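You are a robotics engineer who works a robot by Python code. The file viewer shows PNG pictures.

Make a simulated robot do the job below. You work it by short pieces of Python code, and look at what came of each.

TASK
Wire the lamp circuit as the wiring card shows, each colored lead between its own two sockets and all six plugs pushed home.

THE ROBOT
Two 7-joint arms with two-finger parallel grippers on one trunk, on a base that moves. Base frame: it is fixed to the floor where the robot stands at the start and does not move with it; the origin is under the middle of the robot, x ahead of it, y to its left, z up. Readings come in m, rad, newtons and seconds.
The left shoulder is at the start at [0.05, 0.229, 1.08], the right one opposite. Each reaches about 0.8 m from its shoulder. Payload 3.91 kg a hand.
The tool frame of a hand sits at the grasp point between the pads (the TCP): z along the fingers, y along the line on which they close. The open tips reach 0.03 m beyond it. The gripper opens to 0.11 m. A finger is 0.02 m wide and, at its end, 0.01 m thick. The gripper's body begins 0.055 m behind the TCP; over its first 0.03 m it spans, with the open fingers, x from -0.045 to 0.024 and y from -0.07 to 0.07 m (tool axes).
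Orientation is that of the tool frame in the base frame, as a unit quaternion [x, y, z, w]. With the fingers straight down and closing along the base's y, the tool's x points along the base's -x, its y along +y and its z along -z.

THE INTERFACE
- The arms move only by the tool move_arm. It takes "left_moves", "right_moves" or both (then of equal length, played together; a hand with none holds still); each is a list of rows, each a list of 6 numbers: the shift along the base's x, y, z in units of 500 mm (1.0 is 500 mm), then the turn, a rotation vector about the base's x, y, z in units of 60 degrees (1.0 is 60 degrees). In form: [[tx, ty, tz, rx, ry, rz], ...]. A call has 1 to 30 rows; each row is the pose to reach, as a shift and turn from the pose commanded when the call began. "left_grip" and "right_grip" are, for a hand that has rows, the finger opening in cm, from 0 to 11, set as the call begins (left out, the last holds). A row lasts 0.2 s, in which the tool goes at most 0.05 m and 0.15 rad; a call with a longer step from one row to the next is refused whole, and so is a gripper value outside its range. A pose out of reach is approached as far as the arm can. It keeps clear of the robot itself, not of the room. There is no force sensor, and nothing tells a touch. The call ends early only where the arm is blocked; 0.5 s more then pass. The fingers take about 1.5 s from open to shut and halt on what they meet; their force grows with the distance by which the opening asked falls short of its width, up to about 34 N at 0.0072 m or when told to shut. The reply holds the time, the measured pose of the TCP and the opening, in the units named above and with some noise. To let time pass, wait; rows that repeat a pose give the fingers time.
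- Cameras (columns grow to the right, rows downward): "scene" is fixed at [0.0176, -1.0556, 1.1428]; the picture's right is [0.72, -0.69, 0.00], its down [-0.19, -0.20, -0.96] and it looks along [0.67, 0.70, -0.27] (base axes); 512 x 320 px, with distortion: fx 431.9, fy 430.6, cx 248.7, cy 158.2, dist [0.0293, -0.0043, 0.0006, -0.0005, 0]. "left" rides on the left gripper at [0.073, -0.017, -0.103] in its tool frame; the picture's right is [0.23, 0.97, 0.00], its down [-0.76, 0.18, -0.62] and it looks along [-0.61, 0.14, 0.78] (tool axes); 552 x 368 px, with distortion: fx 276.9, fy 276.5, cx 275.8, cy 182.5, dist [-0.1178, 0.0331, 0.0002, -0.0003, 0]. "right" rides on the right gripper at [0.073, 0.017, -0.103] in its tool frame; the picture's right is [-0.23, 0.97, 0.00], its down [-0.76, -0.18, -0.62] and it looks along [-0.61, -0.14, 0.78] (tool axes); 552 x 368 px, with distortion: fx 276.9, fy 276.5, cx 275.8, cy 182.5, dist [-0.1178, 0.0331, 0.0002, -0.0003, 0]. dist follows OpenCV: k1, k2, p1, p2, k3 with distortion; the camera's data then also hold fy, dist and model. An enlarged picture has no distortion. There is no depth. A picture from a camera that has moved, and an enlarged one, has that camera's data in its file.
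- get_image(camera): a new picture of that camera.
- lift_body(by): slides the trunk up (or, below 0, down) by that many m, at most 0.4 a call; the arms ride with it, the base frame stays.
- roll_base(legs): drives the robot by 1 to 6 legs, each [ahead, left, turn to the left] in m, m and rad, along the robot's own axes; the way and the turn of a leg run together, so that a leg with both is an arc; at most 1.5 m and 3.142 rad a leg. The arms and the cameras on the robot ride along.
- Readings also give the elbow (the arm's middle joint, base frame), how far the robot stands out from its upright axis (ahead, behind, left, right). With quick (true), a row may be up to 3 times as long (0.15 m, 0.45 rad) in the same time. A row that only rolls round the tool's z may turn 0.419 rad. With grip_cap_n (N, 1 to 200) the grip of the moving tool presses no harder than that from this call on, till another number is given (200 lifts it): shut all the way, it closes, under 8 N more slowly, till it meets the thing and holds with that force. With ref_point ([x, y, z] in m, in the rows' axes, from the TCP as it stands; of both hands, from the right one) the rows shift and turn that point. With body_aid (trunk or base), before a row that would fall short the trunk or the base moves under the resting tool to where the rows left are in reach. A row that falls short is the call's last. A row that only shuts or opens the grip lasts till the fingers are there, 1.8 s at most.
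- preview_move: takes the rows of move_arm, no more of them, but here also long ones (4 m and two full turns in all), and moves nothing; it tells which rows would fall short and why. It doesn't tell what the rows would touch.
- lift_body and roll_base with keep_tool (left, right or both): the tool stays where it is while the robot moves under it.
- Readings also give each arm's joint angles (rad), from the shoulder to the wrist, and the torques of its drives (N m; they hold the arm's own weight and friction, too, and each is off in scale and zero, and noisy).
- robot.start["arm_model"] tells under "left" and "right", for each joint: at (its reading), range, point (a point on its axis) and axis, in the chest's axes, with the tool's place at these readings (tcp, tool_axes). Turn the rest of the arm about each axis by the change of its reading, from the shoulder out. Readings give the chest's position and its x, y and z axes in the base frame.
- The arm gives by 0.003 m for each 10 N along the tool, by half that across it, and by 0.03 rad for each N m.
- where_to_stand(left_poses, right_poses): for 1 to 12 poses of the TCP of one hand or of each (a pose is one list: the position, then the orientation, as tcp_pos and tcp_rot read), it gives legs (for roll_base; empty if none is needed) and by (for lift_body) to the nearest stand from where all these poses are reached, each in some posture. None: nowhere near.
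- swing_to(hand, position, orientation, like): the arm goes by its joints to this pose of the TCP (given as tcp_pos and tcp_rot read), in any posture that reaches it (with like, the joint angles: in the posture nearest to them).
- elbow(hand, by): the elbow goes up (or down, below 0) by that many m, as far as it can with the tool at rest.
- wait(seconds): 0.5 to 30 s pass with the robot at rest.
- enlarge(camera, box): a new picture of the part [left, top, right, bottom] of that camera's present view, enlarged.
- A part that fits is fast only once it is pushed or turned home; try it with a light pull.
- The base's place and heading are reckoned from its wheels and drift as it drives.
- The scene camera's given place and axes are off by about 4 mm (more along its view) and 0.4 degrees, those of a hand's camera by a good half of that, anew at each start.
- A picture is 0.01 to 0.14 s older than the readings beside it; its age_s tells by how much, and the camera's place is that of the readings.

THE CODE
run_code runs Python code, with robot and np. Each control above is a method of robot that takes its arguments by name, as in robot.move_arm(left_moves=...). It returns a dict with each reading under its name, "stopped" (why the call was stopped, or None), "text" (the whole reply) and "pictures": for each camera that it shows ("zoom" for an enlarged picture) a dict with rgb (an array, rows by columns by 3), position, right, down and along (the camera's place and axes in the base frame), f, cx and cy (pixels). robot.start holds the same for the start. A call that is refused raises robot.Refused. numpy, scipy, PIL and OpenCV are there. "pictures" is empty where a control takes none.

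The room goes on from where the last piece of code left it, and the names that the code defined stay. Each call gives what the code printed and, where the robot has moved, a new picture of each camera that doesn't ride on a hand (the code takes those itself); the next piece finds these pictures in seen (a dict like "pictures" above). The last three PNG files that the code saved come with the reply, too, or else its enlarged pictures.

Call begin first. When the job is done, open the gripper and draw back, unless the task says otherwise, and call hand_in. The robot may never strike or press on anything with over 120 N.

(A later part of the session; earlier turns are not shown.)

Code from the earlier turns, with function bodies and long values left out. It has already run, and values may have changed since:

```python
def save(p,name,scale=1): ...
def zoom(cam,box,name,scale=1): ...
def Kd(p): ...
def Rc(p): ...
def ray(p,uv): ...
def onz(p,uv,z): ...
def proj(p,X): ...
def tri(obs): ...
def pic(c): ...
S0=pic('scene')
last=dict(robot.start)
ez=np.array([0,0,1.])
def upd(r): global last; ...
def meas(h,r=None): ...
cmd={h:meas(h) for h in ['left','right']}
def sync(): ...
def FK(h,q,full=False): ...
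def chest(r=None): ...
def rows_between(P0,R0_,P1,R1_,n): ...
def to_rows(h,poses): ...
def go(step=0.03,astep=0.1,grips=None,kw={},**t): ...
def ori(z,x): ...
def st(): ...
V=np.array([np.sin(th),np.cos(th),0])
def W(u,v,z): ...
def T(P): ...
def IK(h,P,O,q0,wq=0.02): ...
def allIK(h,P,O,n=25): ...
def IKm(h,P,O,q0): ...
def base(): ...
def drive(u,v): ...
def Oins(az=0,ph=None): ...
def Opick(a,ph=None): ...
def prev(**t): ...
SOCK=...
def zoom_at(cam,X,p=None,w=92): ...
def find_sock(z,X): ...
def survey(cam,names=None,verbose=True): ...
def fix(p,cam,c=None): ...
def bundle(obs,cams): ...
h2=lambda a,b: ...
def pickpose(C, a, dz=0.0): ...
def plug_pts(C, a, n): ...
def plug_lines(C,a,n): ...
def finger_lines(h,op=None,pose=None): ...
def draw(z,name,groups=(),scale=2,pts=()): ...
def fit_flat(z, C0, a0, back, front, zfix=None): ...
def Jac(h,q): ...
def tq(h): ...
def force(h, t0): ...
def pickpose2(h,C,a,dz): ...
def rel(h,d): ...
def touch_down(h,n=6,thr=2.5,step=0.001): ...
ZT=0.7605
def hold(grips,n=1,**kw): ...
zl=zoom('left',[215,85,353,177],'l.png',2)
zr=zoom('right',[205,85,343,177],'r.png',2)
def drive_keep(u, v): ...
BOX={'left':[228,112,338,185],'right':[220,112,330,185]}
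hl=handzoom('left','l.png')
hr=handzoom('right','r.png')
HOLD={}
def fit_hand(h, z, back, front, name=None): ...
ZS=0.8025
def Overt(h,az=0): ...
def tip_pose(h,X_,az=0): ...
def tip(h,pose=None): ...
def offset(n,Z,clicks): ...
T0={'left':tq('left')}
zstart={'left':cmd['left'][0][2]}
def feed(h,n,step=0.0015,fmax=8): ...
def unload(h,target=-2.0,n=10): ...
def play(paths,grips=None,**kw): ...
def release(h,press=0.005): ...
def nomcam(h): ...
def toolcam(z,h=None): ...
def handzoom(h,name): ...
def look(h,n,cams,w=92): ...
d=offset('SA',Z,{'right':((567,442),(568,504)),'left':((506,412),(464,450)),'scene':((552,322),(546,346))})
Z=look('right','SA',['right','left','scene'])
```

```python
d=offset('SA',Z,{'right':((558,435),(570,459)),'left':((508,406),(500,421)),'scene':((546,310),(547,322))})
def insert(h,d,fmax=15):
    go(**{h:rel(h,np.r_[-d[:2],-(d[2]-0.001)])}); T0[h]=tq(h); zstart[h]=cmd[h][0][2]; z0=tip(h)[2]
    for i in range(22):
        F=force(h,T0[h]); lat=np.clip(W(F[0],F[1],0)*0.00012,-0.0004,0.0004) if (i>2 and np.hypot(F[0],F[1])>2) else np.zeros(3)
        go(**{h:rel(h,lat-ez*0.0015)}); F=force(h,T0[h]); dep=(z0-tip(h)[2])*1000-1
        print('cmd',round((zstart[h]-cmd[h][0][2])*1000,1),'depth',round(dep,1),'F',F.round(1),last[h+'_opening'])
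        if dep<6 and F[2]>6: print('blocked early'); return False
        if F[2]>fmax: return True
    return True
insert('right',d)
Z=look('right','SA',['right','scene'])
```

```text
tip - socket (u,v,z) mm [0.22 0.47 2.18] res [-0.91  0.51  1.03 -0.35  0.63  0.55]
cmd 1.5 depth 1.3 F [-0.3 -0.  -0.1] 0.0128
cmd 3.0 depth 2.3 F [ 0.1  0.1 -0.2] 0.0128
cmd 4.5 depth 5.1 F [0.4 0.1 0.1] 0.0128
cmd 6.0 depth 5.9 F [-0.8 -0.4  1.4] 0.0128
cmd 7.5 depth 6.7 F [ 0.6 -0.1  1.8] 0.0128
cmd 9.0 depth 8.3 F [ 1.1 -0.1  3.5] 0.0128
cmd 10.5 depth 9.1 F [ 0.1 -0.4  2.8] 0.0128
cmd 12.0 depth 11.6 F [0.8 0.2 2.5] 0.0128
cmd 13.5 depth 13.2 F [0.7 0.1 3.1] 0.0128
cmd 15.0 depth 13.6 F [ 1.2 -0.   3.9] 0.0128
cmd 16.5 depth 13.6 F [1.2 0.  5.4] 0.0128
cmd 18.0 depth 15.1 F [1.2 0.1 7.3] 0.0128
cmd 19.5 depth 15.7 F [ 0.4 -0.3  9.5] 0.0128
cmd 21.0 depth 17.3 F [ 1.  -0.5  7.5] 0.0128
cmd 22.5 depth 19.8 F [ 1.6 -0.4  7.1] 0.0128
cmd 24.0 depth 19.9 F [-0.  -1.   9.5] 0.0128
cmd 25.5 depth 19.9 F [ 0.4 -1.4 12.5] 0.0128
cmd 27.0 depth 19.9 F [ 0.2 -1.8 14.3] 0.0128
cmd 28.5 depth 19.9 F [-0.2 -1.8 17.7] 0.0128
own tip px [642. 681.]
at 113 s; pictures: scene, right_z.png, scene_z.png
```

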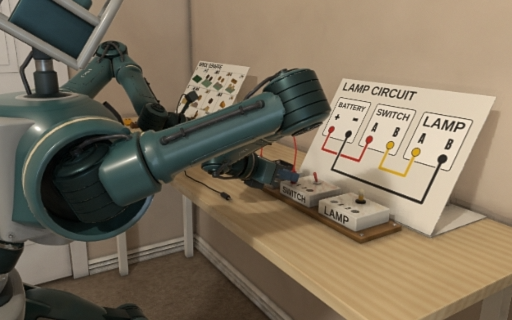

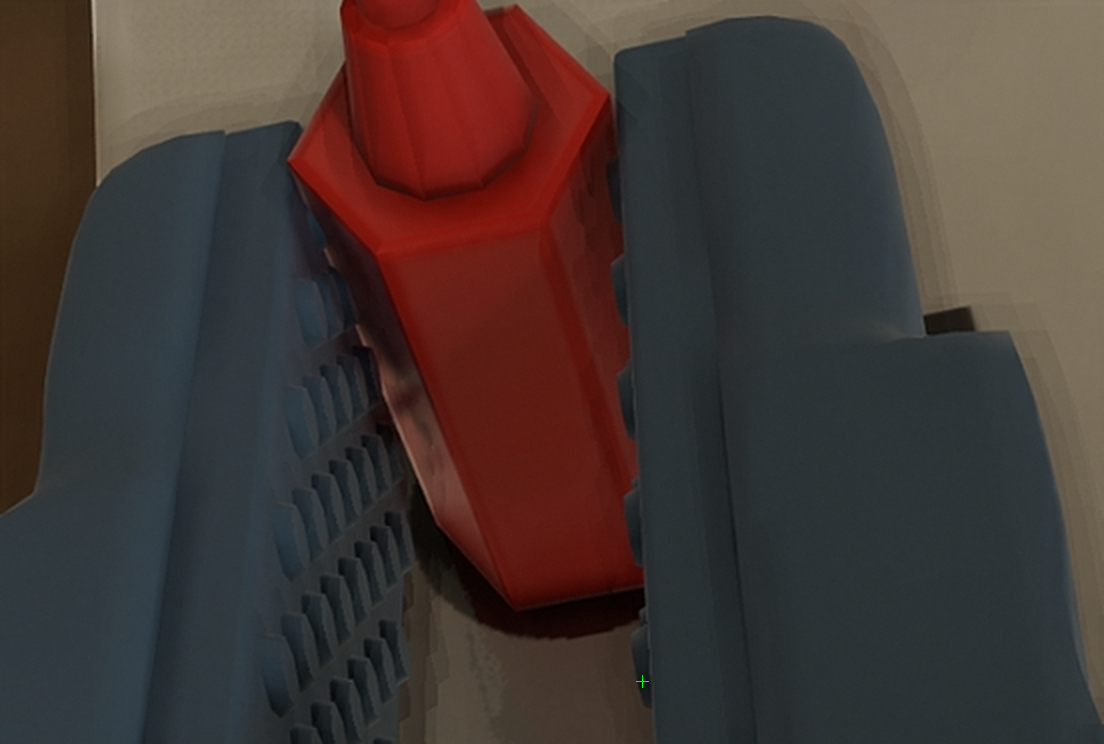

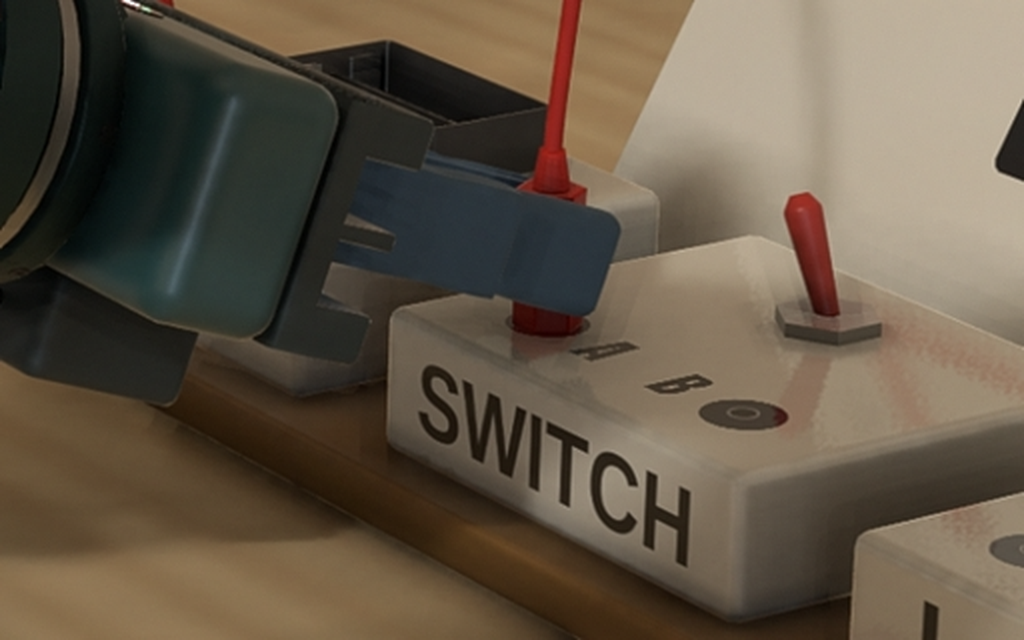

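```python
unload('right',-2); release('right',0.005)
go(right=(W(0.72,-0.31,0.90),Oins()),left=(W(0.72,-0.07,0.90),Oins())); st()
save(pic('right'),'r.png',1.5)
zoom('scene',[220,100,400,240],'s.png',2)
```

```text
right cmd mm 25.5 tip-z -19.3 F [ 2.4 -0.9 11.4]
right cmd mm 22.5 tip-z -19.4 F [ 2.9 -0.4  6.2]
right cmd mm 19.6 tip-z -19.4 F [2.9 0.5 1.4]
right cmd mm 18.4 tip-z -19.4 F [ 2.4  0.6 -1.7]
F [-0.8 -1.3  7.3]
F [1.4 0.5 2.1]
OFF right [ 0.014   0.01   -0.0152] 0.009095730816477271
OFF left [ 0.0122 -0.0019 -0.012 ] 0.07562161063462577
clock: 119.1
left_tcp_pos: [0.7017, -0.2208, 0.888]
left_tcp_rot: [0.822, -0.118, 0.552, 0.08]
left_opening: 0.0287
left_joint angles: [2.224, 0.639, -2.075, 2.51, -2.517, 1.429, 1.998]
left_joint torques: [9.84, -1.7, 4.55, -1.36, -0.83, 0.34, -0.19]
left_elbow: [0.5989, 0.0945, 1.0843]
left hand out of reach, approached as far as the arm can: row 3 (row 3: joint 4 at its end (1 is at the shoulder); short by 0.008 m and 0.035 rad)
right_tcp_pos: [0.6533, -0.4436, 0.8848]
right_tcp_rot: [0.824, -0.083, 0.557, 0.057]
right_opening: 0.0279
right_joint angles: [2.182, 0.593, -2.035, 2.501, -2.484, 1.548, 2.039]
right_joint torques: [9.21, -1.65, 4.63, -2.85, -0.83, 0.63, 0.12]
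right_elbow: [0.4459, -0.683, 1.0816]
left joints allow a turn about the tool's z of: [5.585, -1.745]
right joints allow a turn about the tool's z of: [1.571, -5.585]
trunk travel left (down, up): [-0.155, 0.348]
robo
Traceback (most recent call last):
  File "code42", line 3, in <module>
    go(right=(W(0.72,-0.31,0.90),Oins()),left=(W(0.72,-0.07,0.90),Oins())); st()
    ~~^^^^^^^^^^^^^^^^^^^^^^^^^^^^^^^^^^^^^^^^^^^^^^^^^^^^^^^^^^^^^^^^^^^^
  File "code5", line 54, in go
    return play({h:rows_between(*cmd[h],np.array(P,float),Q,n) for h,(P,Q) in t.items()},grips,**kw)
  File "code38", line 16, in play
    print(r['text'][:900]); raise RuntimeError('move fell short')
                            ^^^^^^^^^^^^^^^^^^^^^^^^^^^^^^^^^^^^^
RuntimeError: move fell short
at 119 s; pictures: scene
```

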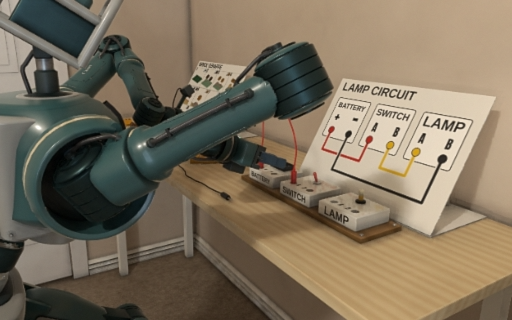

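```python
sync()
go(left=(W(0.735,-0.03,0.91),Oins(0,np.radians(45))),right=(W(0.735,-0.34,0.91),Oins(0,np.radians(45))))
save(pic('right'),'r.png',1.5)
zoom('scene',[220,100,400,240],'s.png',2)
go(left=(W(0.71,0.015,0.93),Opick(V)),right=(W(0.71,-0.385,0.93),Opick(-V))); st()
for uv in [(10,284),(70,277),(90,274),(190,252)]: print('wall foot',T(onz(S0,uv,0)))
save(pic('left'),'l.png',1.5)
```

```text
left [ 0.6978 -0.135   0.9302] open 0.0287 q [ 2.361  0.569 -2.002  1.812 -1.117  1.812 -0.522] elbow [0.5798 0.0774 1.1219]
right [ 0.6129 -0.5237  0.9323] open 0.0279 q [ 2.379  0.583 -2.012  1.827 -1.119  1.812 -0.517] elbow [ 0.4187 -0.6716  1.1237]
base [0.2597, -0.2444, -0.206] chest [0.2609, -0.2446, 0.9349] out [0.462, 0.295, 0.449, 0.453] t 124.9
wall foot [0.2386 1.1374 0.    ]
wall foot [0.4902 1.0504 0.    ]
wall foot [0.5791 1.0269 0.    ]
wall foot [1.0948 0.9722 0.    ]
at 125 s; pictures: scene, r.png, s.png, l.png
```

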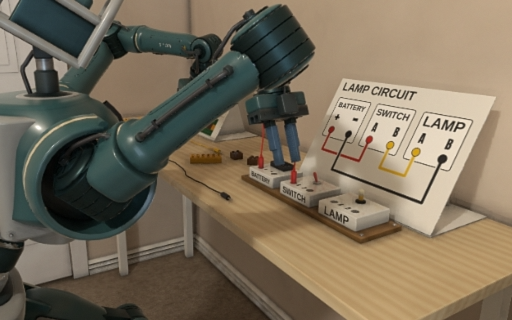

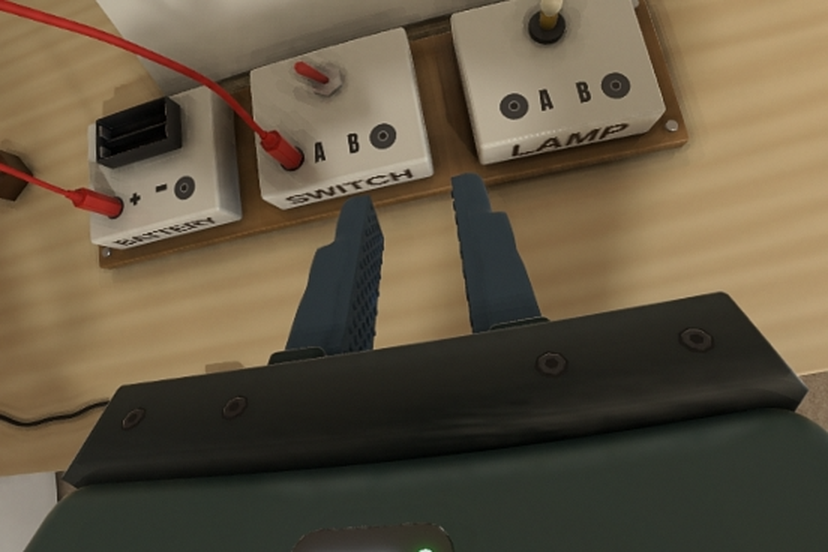

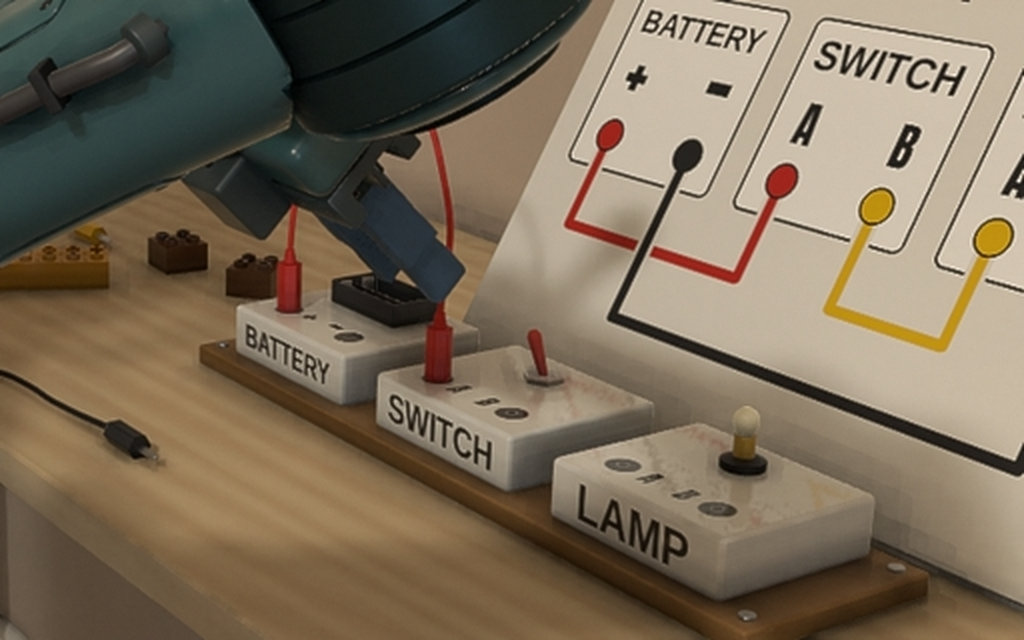

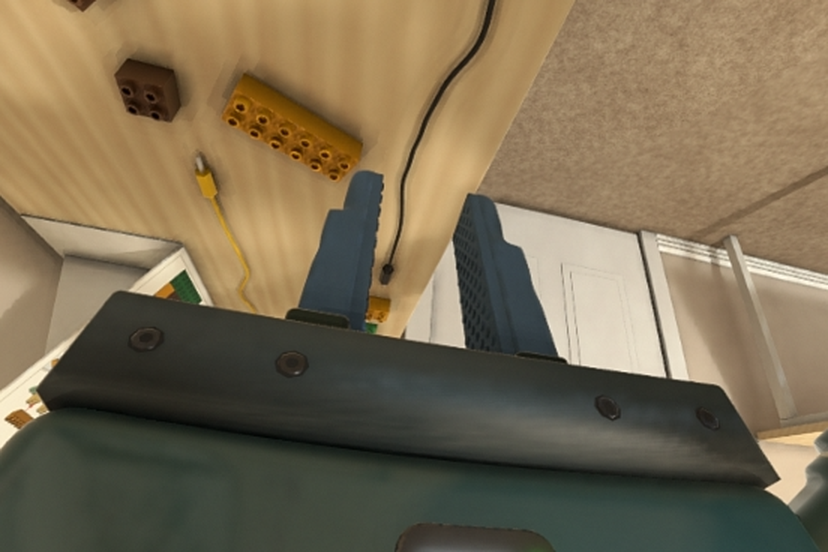

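```python
p=pic('left')
for n,uv,z in [('yel near',(206,184),0.767),('blk far',(387,272),0.767),('card corner',(183,243),ZT),('long',(240,75),ZT),('brown',(145,90),0.77)]: print(n,T(onz(p,(uv[0]/1.5,uv[1]/1.5),z)))
drive_keep(0.33,0.37)
pl=pic('left');pr=pic('right');save(pl,'l.png',1.5);save(pr,'r.png',1.5)
```

```text
yel near [0.8704 0.213  0.767 ]
blk far [0.6906 0.3088 0.767 ]
card corner [0.9256 0.3388 0.7605]
long [0.8269 0.0957 0.7605]
brown [0.8933 0.116  0.77  ]
left [0.8429 0.4005 0.9291] open 0.0287 q [ 2.36   0.569 -2.002  1.813 -1.119  1.812 -0.52 ] elbow [0.7248 0.6146 1.1201]
right [0.7559 0.0114 0.9319] open 0.0279 q [ 2.377  0.585 -2.012  1.827 -1.121  1.812 -0.515] elbow [ 0.5597 -0.1349  1.1236]
base [0.404, 0.2903, -0.21] chest [0.4047, 0.2938, 0.9335] out [0.462, 0.295, 0.449, 0.453] t 130.8
base uv [0.3344 0.3683 0.    ]
at 131 s; pictures: scene, l.png, r.png
```

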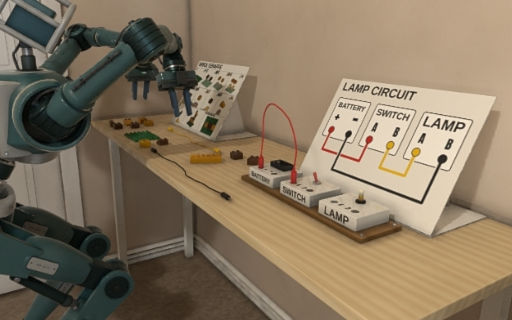

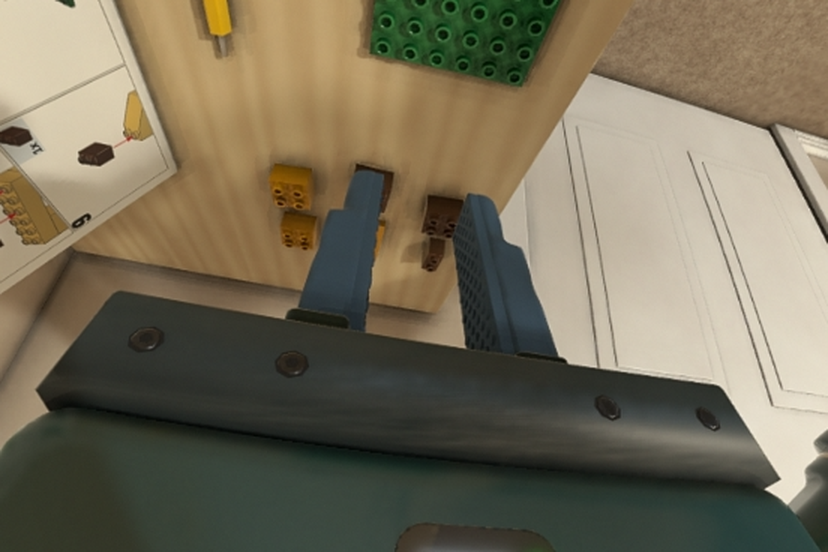

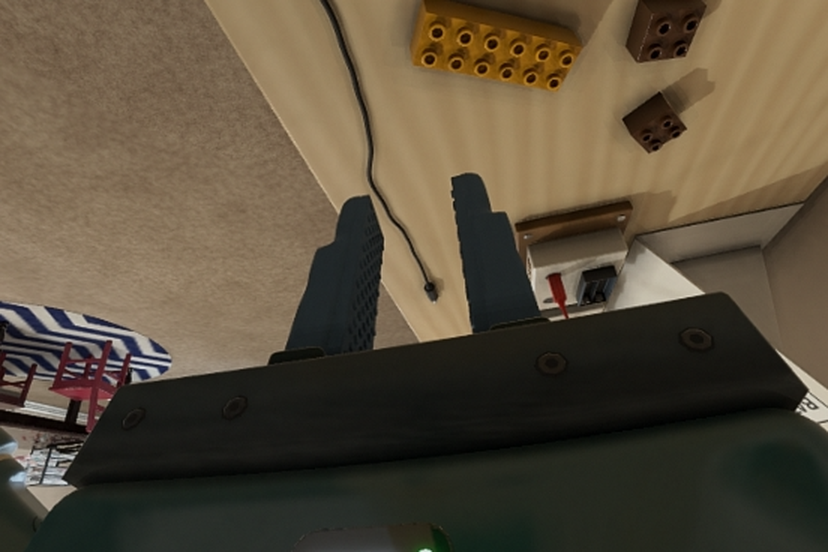

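```python
f15=lambda a,b:(a/1.5,b/1.5)
for n,uv,z in [('yel far body',(217,15),0.767),('yel far tip',(225,52),0.767),('card corner',(177,170),ZT),('card bottom',(112,2),ZT)]: print(n,T(onz(pl,f15(*uv),z)))
# card's left side edge lies in the plane v = const
c=T(onz(pl,f15(177,170),ZT)); o,v=ray(pl,f15(0,290)); k=(c[1]-o@V)/(v@V); print('card side edge',T(o+k*v))
```

```text
yel far body [0.8622 0.6035 0.767 ]
yel far tip [0.8611 0.6271 0.767 ]
card corner [0.9277 0.7597 0.7605]
card bottom [0.9292 0.6126 0.7605]
card side edge [1.0071 0.7597 0.8969]
at 131 s; pictures: none, as the robot has not moved
```

```python
Cl=W(0.862,0.599,0.7665);al=V;Cr=W(0.870,0.213,0.7665);ar=-V
prev(left=pickpose2('left',Cl,al,0.0),right=pickpose2('right',Cr,ar,0.0))
go(left=pickpose2('left',Cl,al,0.10),right=pickpose2('right',Cr,ar,0.10),grips={'left':3.0,'right':3.0})
go(left=pickpose2('left',Cl,al,0.03),right=pickpose2('right',Cr,ar,0.03),step=0.02); upd(robot.wait(seconds=0.5)); st()
def pickzooms():
    global zl,zr
    zl=zoom('left',[215,55,353,147],'l.png',2);zr=zoom('right',[205,55,343,147],'r.png',2); zl['cam']='left';zr['cam']='right'
pickzooms()
zoom('scene',[130,60,260,170],'s.png',2)
```

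```text
every row is in reach
left [0.9655 0.3931 0.8236] open 0.0299 q [ 2.04   0.438 -2.105  1.41  -1.349  1.632 -0.747] elbow [0.7845 0.5659 1.0543]
right [0.8972 0.0379 0.8221] open 0.0296 q [ 2.004  0.246 -2.079  1.274 -1.288  1.649 -0.688] elbow [ 0.6653 -0.0551  1.0525]
base [0.404, 0.2903, -0.21] chest [0.4047, 0.2938, 0.9335] out [0.592, 0.295, 0.419, 0.361] t 134.2
at 134 s; pictures: scene, l.png, r.png, s.png
```

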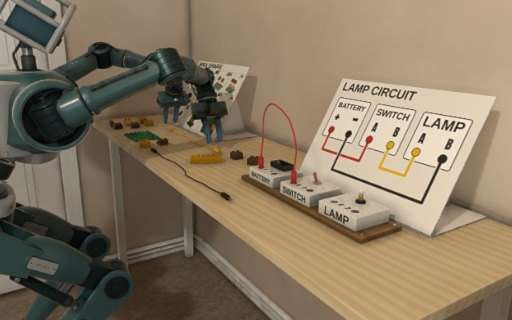

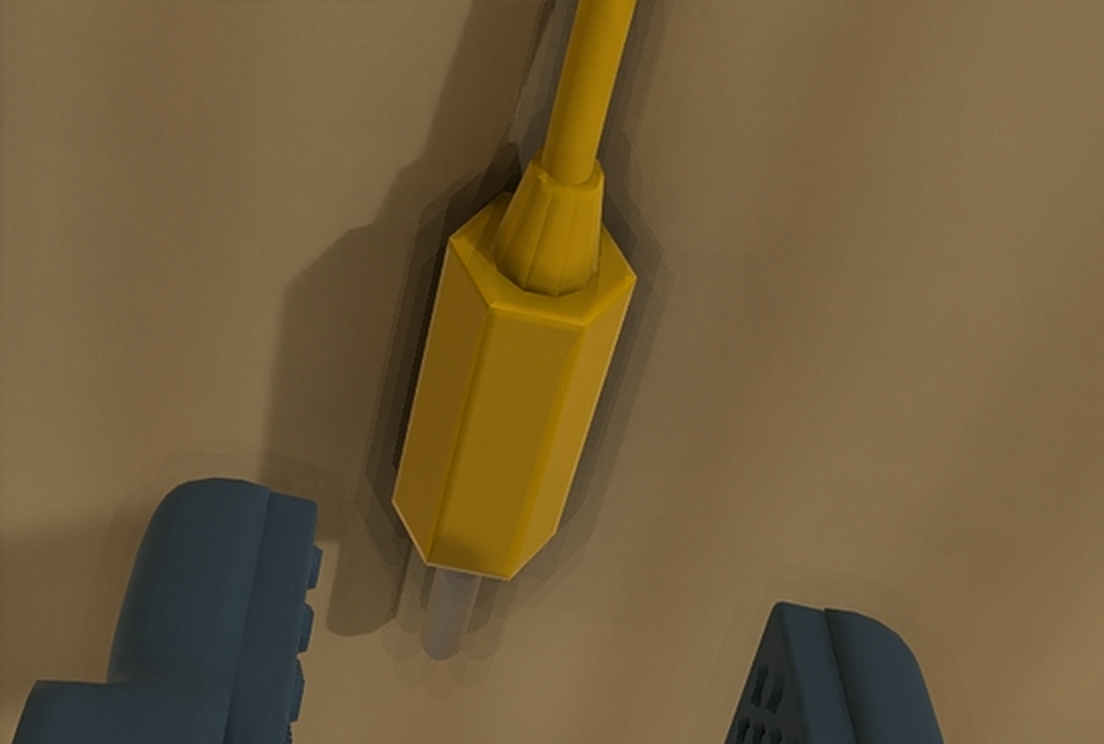

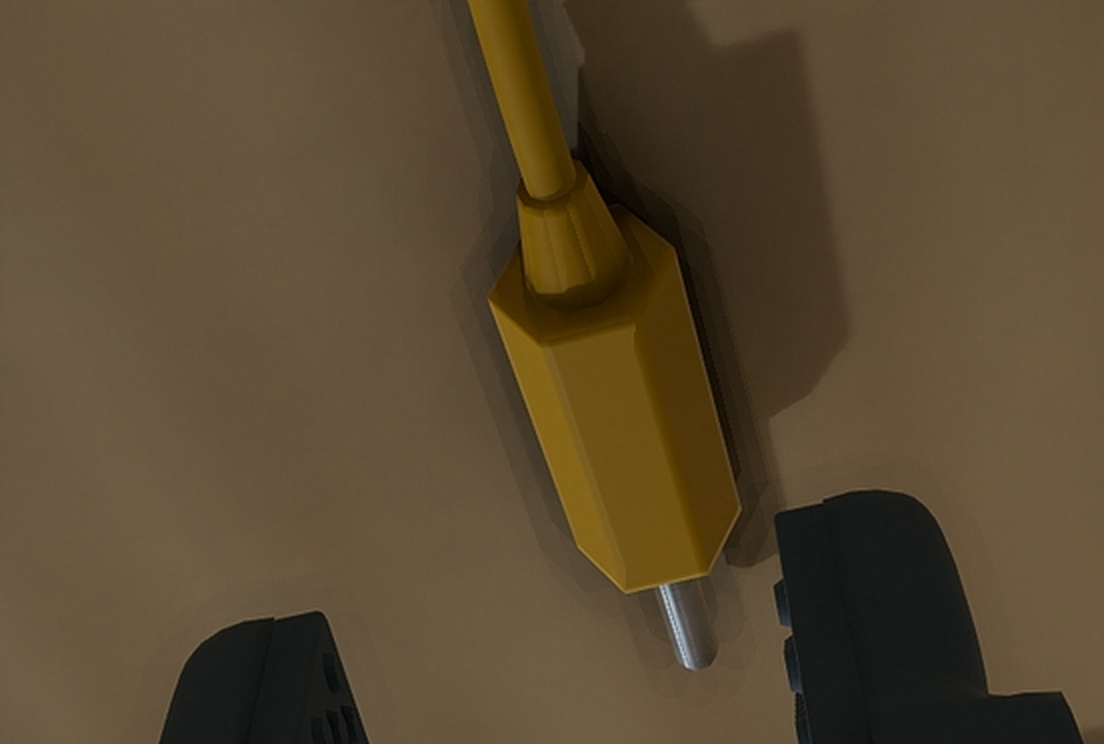

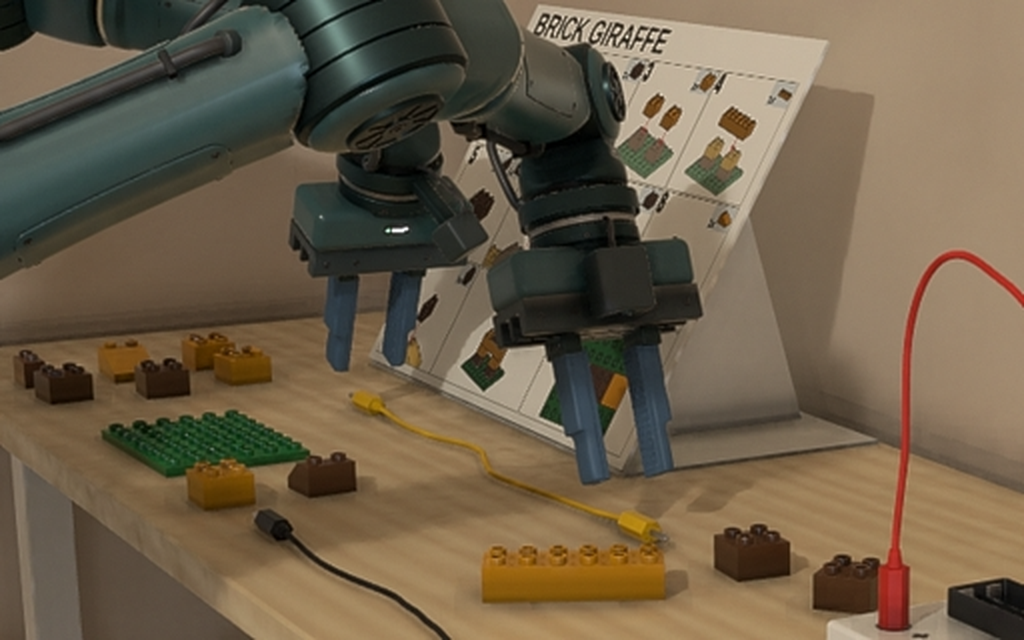

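```python
def cmdcam(z):
    h=z['cam']; P,Q=cmd[h]; n=nomcam(h); q=dict(z); q['position']=P+Q.apply(n['position'])
    for k in ('right','down','along'): q[k]=Q.apply(n[k])
    return q
def grasp_pose(h,C,a,dz):
    O=Opick(a); return C-O.apply([-0.0025,0.001,0.0278])+ez*dz,O
Cl,al=fit_flat(cmdcam(zl),Cl,al,[(450,237),(492,306),(585,326),(636,278)],[(393,502),(428,564),(510,579),(555,533)])
Cr,ar=fit_flat(cmdcam(zr),Cr,ar,[(489,299),(543,346),(634,325),(675,248)],[(580,547),(627,592),(708,573),(741,509)])
def descend():
    go(left=grasp_pose('left',Cl,al,0.015),right=grasp_pose('right',Cr,ar,0.015),step=0.01)
    go(left=grasp_pose('left',Cl,al,0.004),right=grasp_pose('right',Cr,ar,0.004),step=0.005)
    go(left=grasp_pose('left',Cl,al,0.002),right=grasp_pose('right',Cr,ar,0.002),step=0.005)
    print(touch_down('right',7)); print(touch_down('left',7))
    go(left=rel('left',ez*0.0013),right=rel('right',ez*0.0013))
    zoom('left',[215,85,353,177],'l.png',2);zoom('right',[205,85,343,177],'r.png',2)
descend()
```

```text
C [0.863  0.6012 0.7651] a [-0.0252  0.9997  0.    ] rms px 0.35
C [0.8753 0.2088 0.7664] a [ 0.0345 -0.9994  0.    ] rms px 0.75
right 0 [0.873  0.2214 0.792 ] [0.2 0.1 0.2]
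right 1 [0.873  0.2214 0.792 ] [-0.5  0.1  2.2]
right 2 [0.873  0.2214 0.792 ] [-0.9 -0.4  4.7]
True
left 0 [0.8621 0.5873 0.7927] [ 0.6 -0.   0.2]
left 1 [0.8621 0.5873 0.7927] [0.2 0.4 2.2]
left 2 [0.862  0.5873 0.7927] [-0.1  0.5  4.8]
True
at 139 s; pictures: scene, l.png, r.png
```

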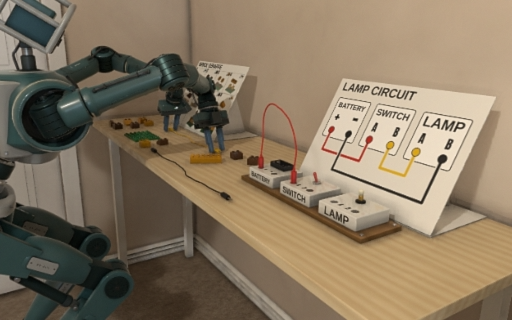

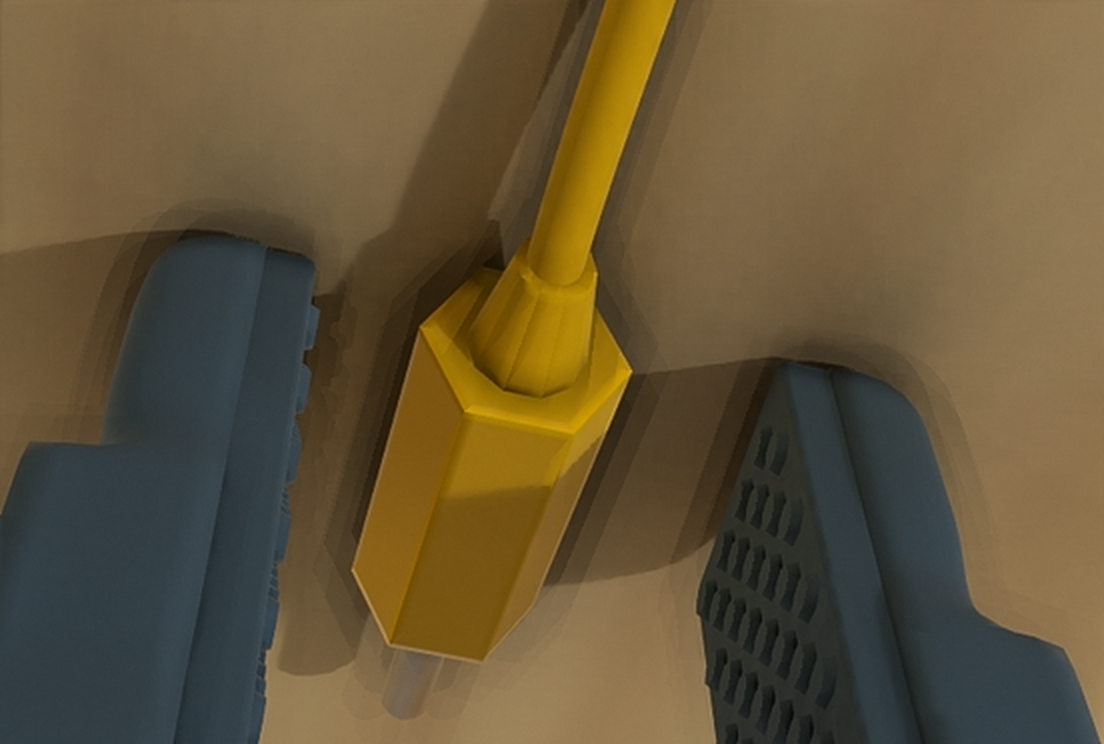

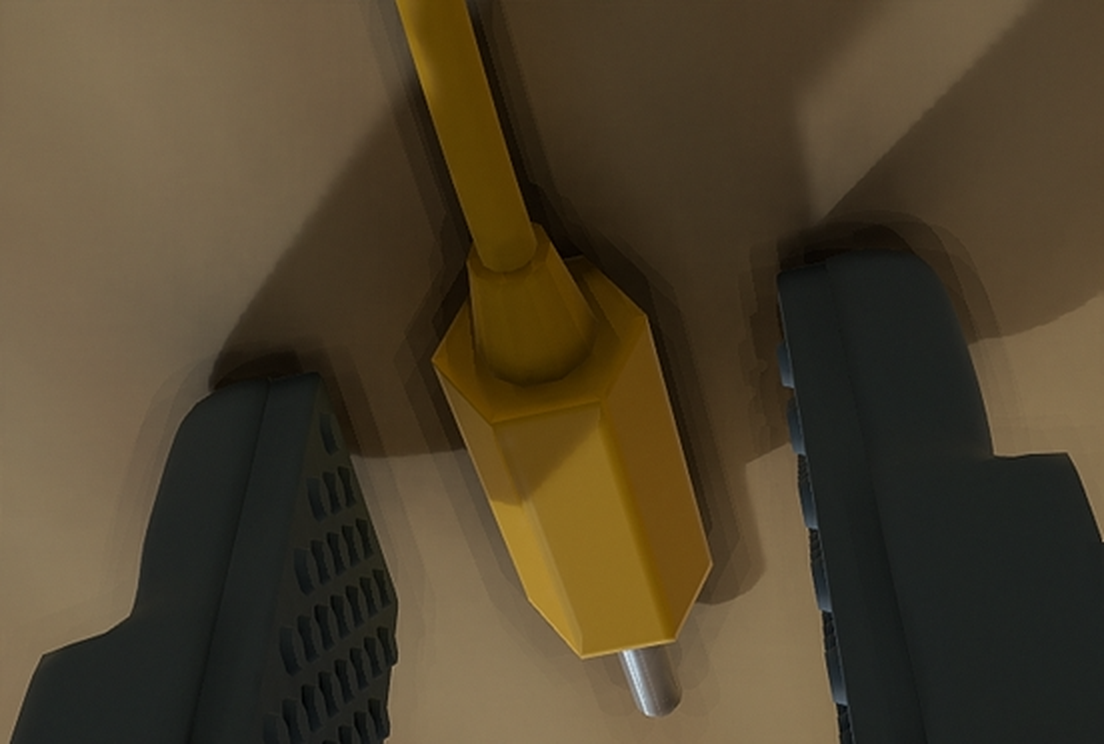

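```python
def close_lift():
    go(left=rel('left',ez*0.0007),right=rel('right',ez*0.0007))
    hold({'left':1.9,'right':1.9})
    hold({'left':0,'right':0},grip_cap_n=12); upd(robot.wait(seconds=0.6))
    hold({'left':0,'right':0},grip_cap_n=200); upd(robot.wait(seconds=0.6)); print(last['left_opening'],last['right_opening'])
    go(left=rel('left',W(0,-0.002,0.02)),right=rel('right',W(0,0.002,0.02)),step=0.01)
    go(left=rel('left',W(0,-0.008,0.10)),right=rel('right',W(0,0.008,0.10)),step=0.02); st()
close_lift()
hl=handzoom('left','l.png');hr=handzoom('right','r.png')
zoom('scene',[130,60,260,170],'s.png',2)
```

```text
0.0121 0.0126
left [0.9652 0.3834 0.9116] open 0.0121 q [ 2.152  0.386 -2.044  1.285 -1.271  1.794 -0.817] elbow [0.7663 0.5539 1.0908]
right [0.9014 0.0435 0.9133] open 0.0126 q [ 2.115  0.201 -2.016  1.14  -1.234  1.799 -0.826] elbow [ 0.6566 -0.038   1.0888]
base [0.404, 0.2903, -0.21] chest [0.4036, 0.2935, 0.9364] out [0.596, 0.295, 0.403, 0.346] t 146.6
at 147 s; pictures: scene, l.png, r.png, s.png
```

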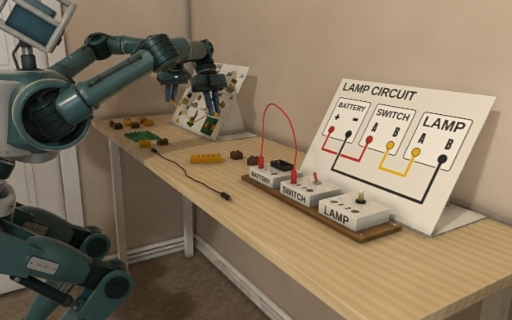

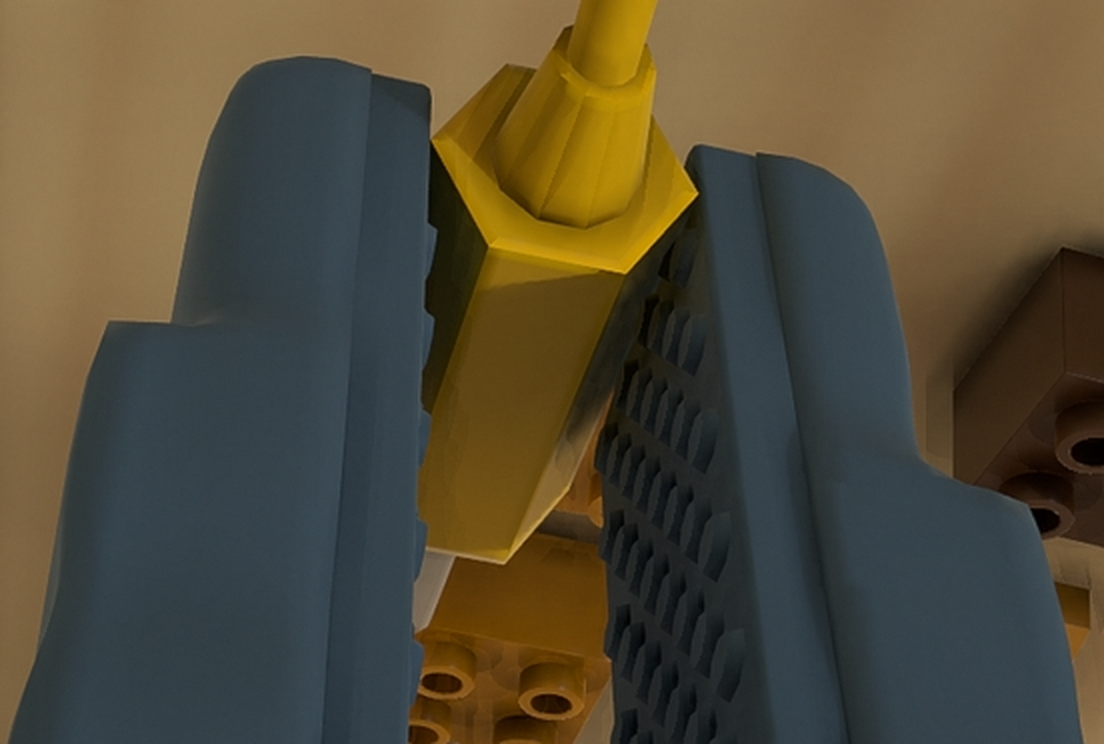

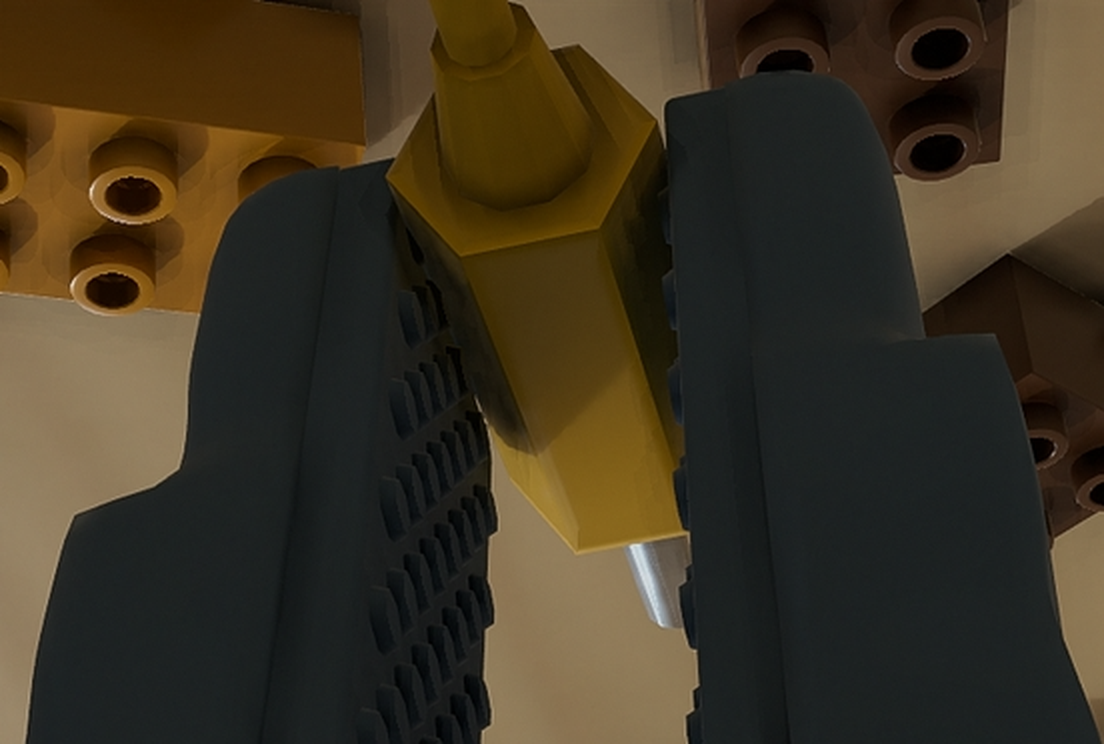

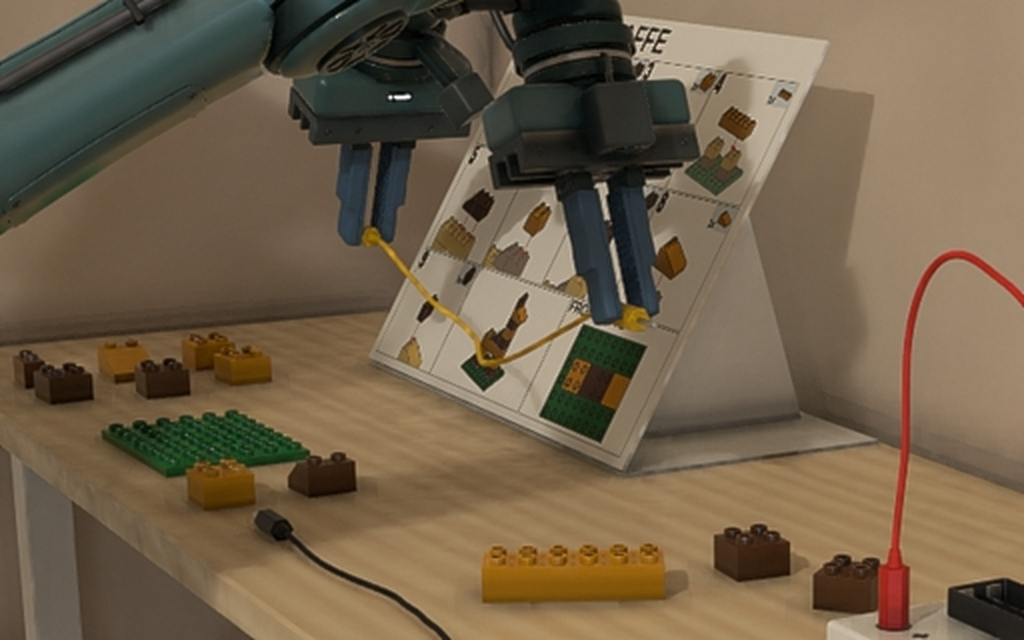

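```python
go(left=(W(0.79,0.545,0.93),Opick(V)),right=(W(0.79,0.215,0.93),Opick(-V)))
go(left=(W(0.785,0.49,0.93),Oins()),right=(W(0.785,0.25,0.93),Oins())); st()
drive_keep(0.28,0.368)
drive_keep(0.28,-0.355)
pl=pic('left');pr=pic('right')
survey('left');survey('right')
save(pl,'l.png',1.5);save(pr,'r.png',1.5)
```

```text
left [0.8686 0.3147 0.9306] open 0.0121 q [ 2.306  0.646 -2.007  2.4   -2.347  1.407  1.908] elbow [0.731  0.6336 1.0994]
right [0.8198 0.0813 0.9282] open 0.0126 q [ 2.318  0.648 -2.028  2.402 -2.358  1.396  1.915] elbow [ 0.5601 -0.1508  1.1047]
base [0.404, 0.2903, -0.21] chest [0.4031, 0.293, 0.9343] out [0.483, 0.295, 0.469, 0.47] t 152.7
left [0.8162 0.3267 0.9293] open 0.0121 q [ 2.307  0.648 -2.007  2.4   -2.346  1.405  1.904] elbow [0.6751 0.6464 1.1013]
right [0.7665 0.0911 0.9304] open 0.0126 q [ 2.318  0.651 -2.03   2.405 -2.358  1.395  1.913] elbow [ 0.5037 -0.1374  1.1038]
base [0.3549, 0.3033, -0.213] chest [0.3504, 0.3039, 0.9352] out [0.483, 0.295, 0.47, 0.471] t 154.6
base uv [0.2837 0.3708 0.    ]
left [ 0.6555 -0.3783  0.9305] open 0.0121 q [ 2.307  0.648 -2.007  2.4   -2.346  1.405  1.904] elbow [ 0.515  -0.06    1.1007]
right [ 0.6069 -0.6125  0.9303] open 0.0126 q [ 2.318  0.651 -2.03   2.405 -2.358  1.395  1.913] elbow [ 0.3479 -0.8449  1.1033]
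base [0.1876, -0.4004, -0.213] chest [0.191, -0.4016, 0.9347] out [0.483, 0.295, 0.47, 0.471] t 161.8
base uv [ 0.2671 -0.3524  0.    ]
left B- [ 0.826  -0.1791  0.8025] 0.0083
left LA [ 0.8268 -0.4002  0.8025] 0.0083
right SB [ 0.8255 -0.318   0.8025] 0.0082
at 162 s; pictures: scene, l.png, r.png
```

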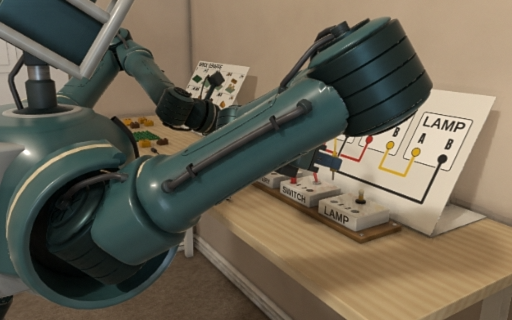

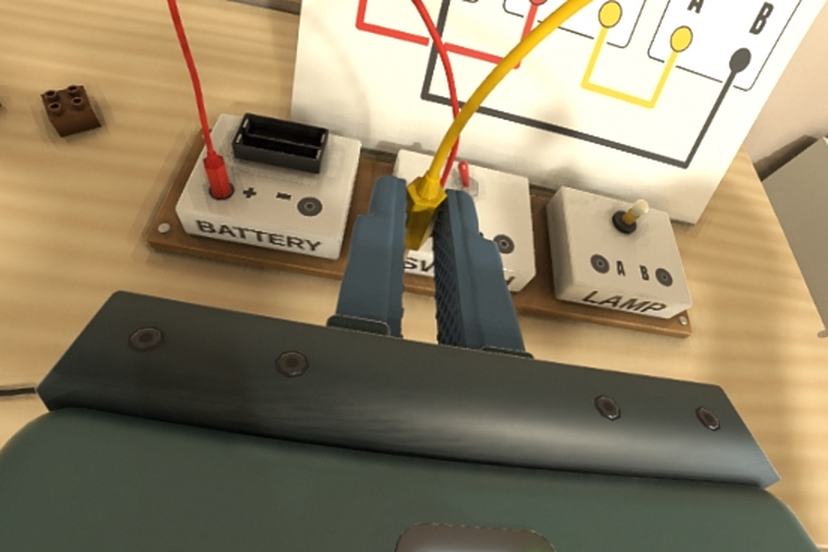

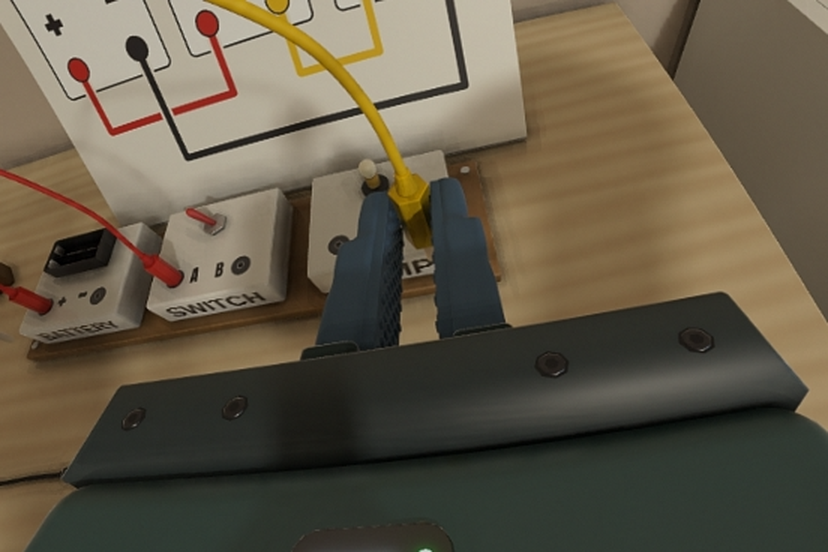

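```python
for n,v in zip(['B+','B-','SA','SB','LA','LB'],[-0.119,-0.179,-0.259,-0.319,-0.399,-0.459]): SOCK[n]=W(0.826,v,ZS)
hl=handzoom('left','l0.png');hr=handzoom('right','r0.png')
fit_hand('left',hl,[(431,139),(490,246),(625,274),(698,194),None,(507,65)],[None,None,(506,563),(564,497)],'l.png')
fit_hand('right',hr,[(387,177),(460,255),(600,229),(657,122),(578,45)],[(513,480),(578,553)],'r.png')
go(left=(W(0.74,-0.32,0.92),Oins()),right=(W(0.745,-0.52,0.92),Oins()))
go(left=tip_pose('left',SOCK['SB']+ez*0.04)); st()
```

```text
left C [-0.0023  0.002   0.0284] a [-0.9291  0.      0.3699] pitch 21.7 yaw 0.0 n [-0.0027 -1.     -0.0068] tip [-0.0321  0.002   0.0402] rms 0.89
right C [-0.0014  0.0007  0.0274] a [-0.927   0.001   0.3752] pitch 22.0 yaw 0.1 n [ 0.0018 -1.      0.0071] tip [-0.031   0.0007  0.0394] rms 0.39
left [ 0.7176 -0.4789  0.8863] open 0.0121 q [ 2.11   0.305 -2.042  2.005 -2.445  1.337  1.962] elbow [ 0.5609 -0.1697  1.0815]
right [ 0.6192 -0.6651  0.9187] open 0.0126 q [ 2.313  0.826 -2.129  2.391 -2.466  1.276  1.806] elbow [ 0.3148 -0.8825  1.0795]
base [0.1876, -0.4005, -0.213] chest [0.1909, -0.4017, 0.9342] out [0.563, 0.295, 0.369, 0.515] t 164.0
at 164 s; pictures: scene, r0.png, l.png, r.png
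```

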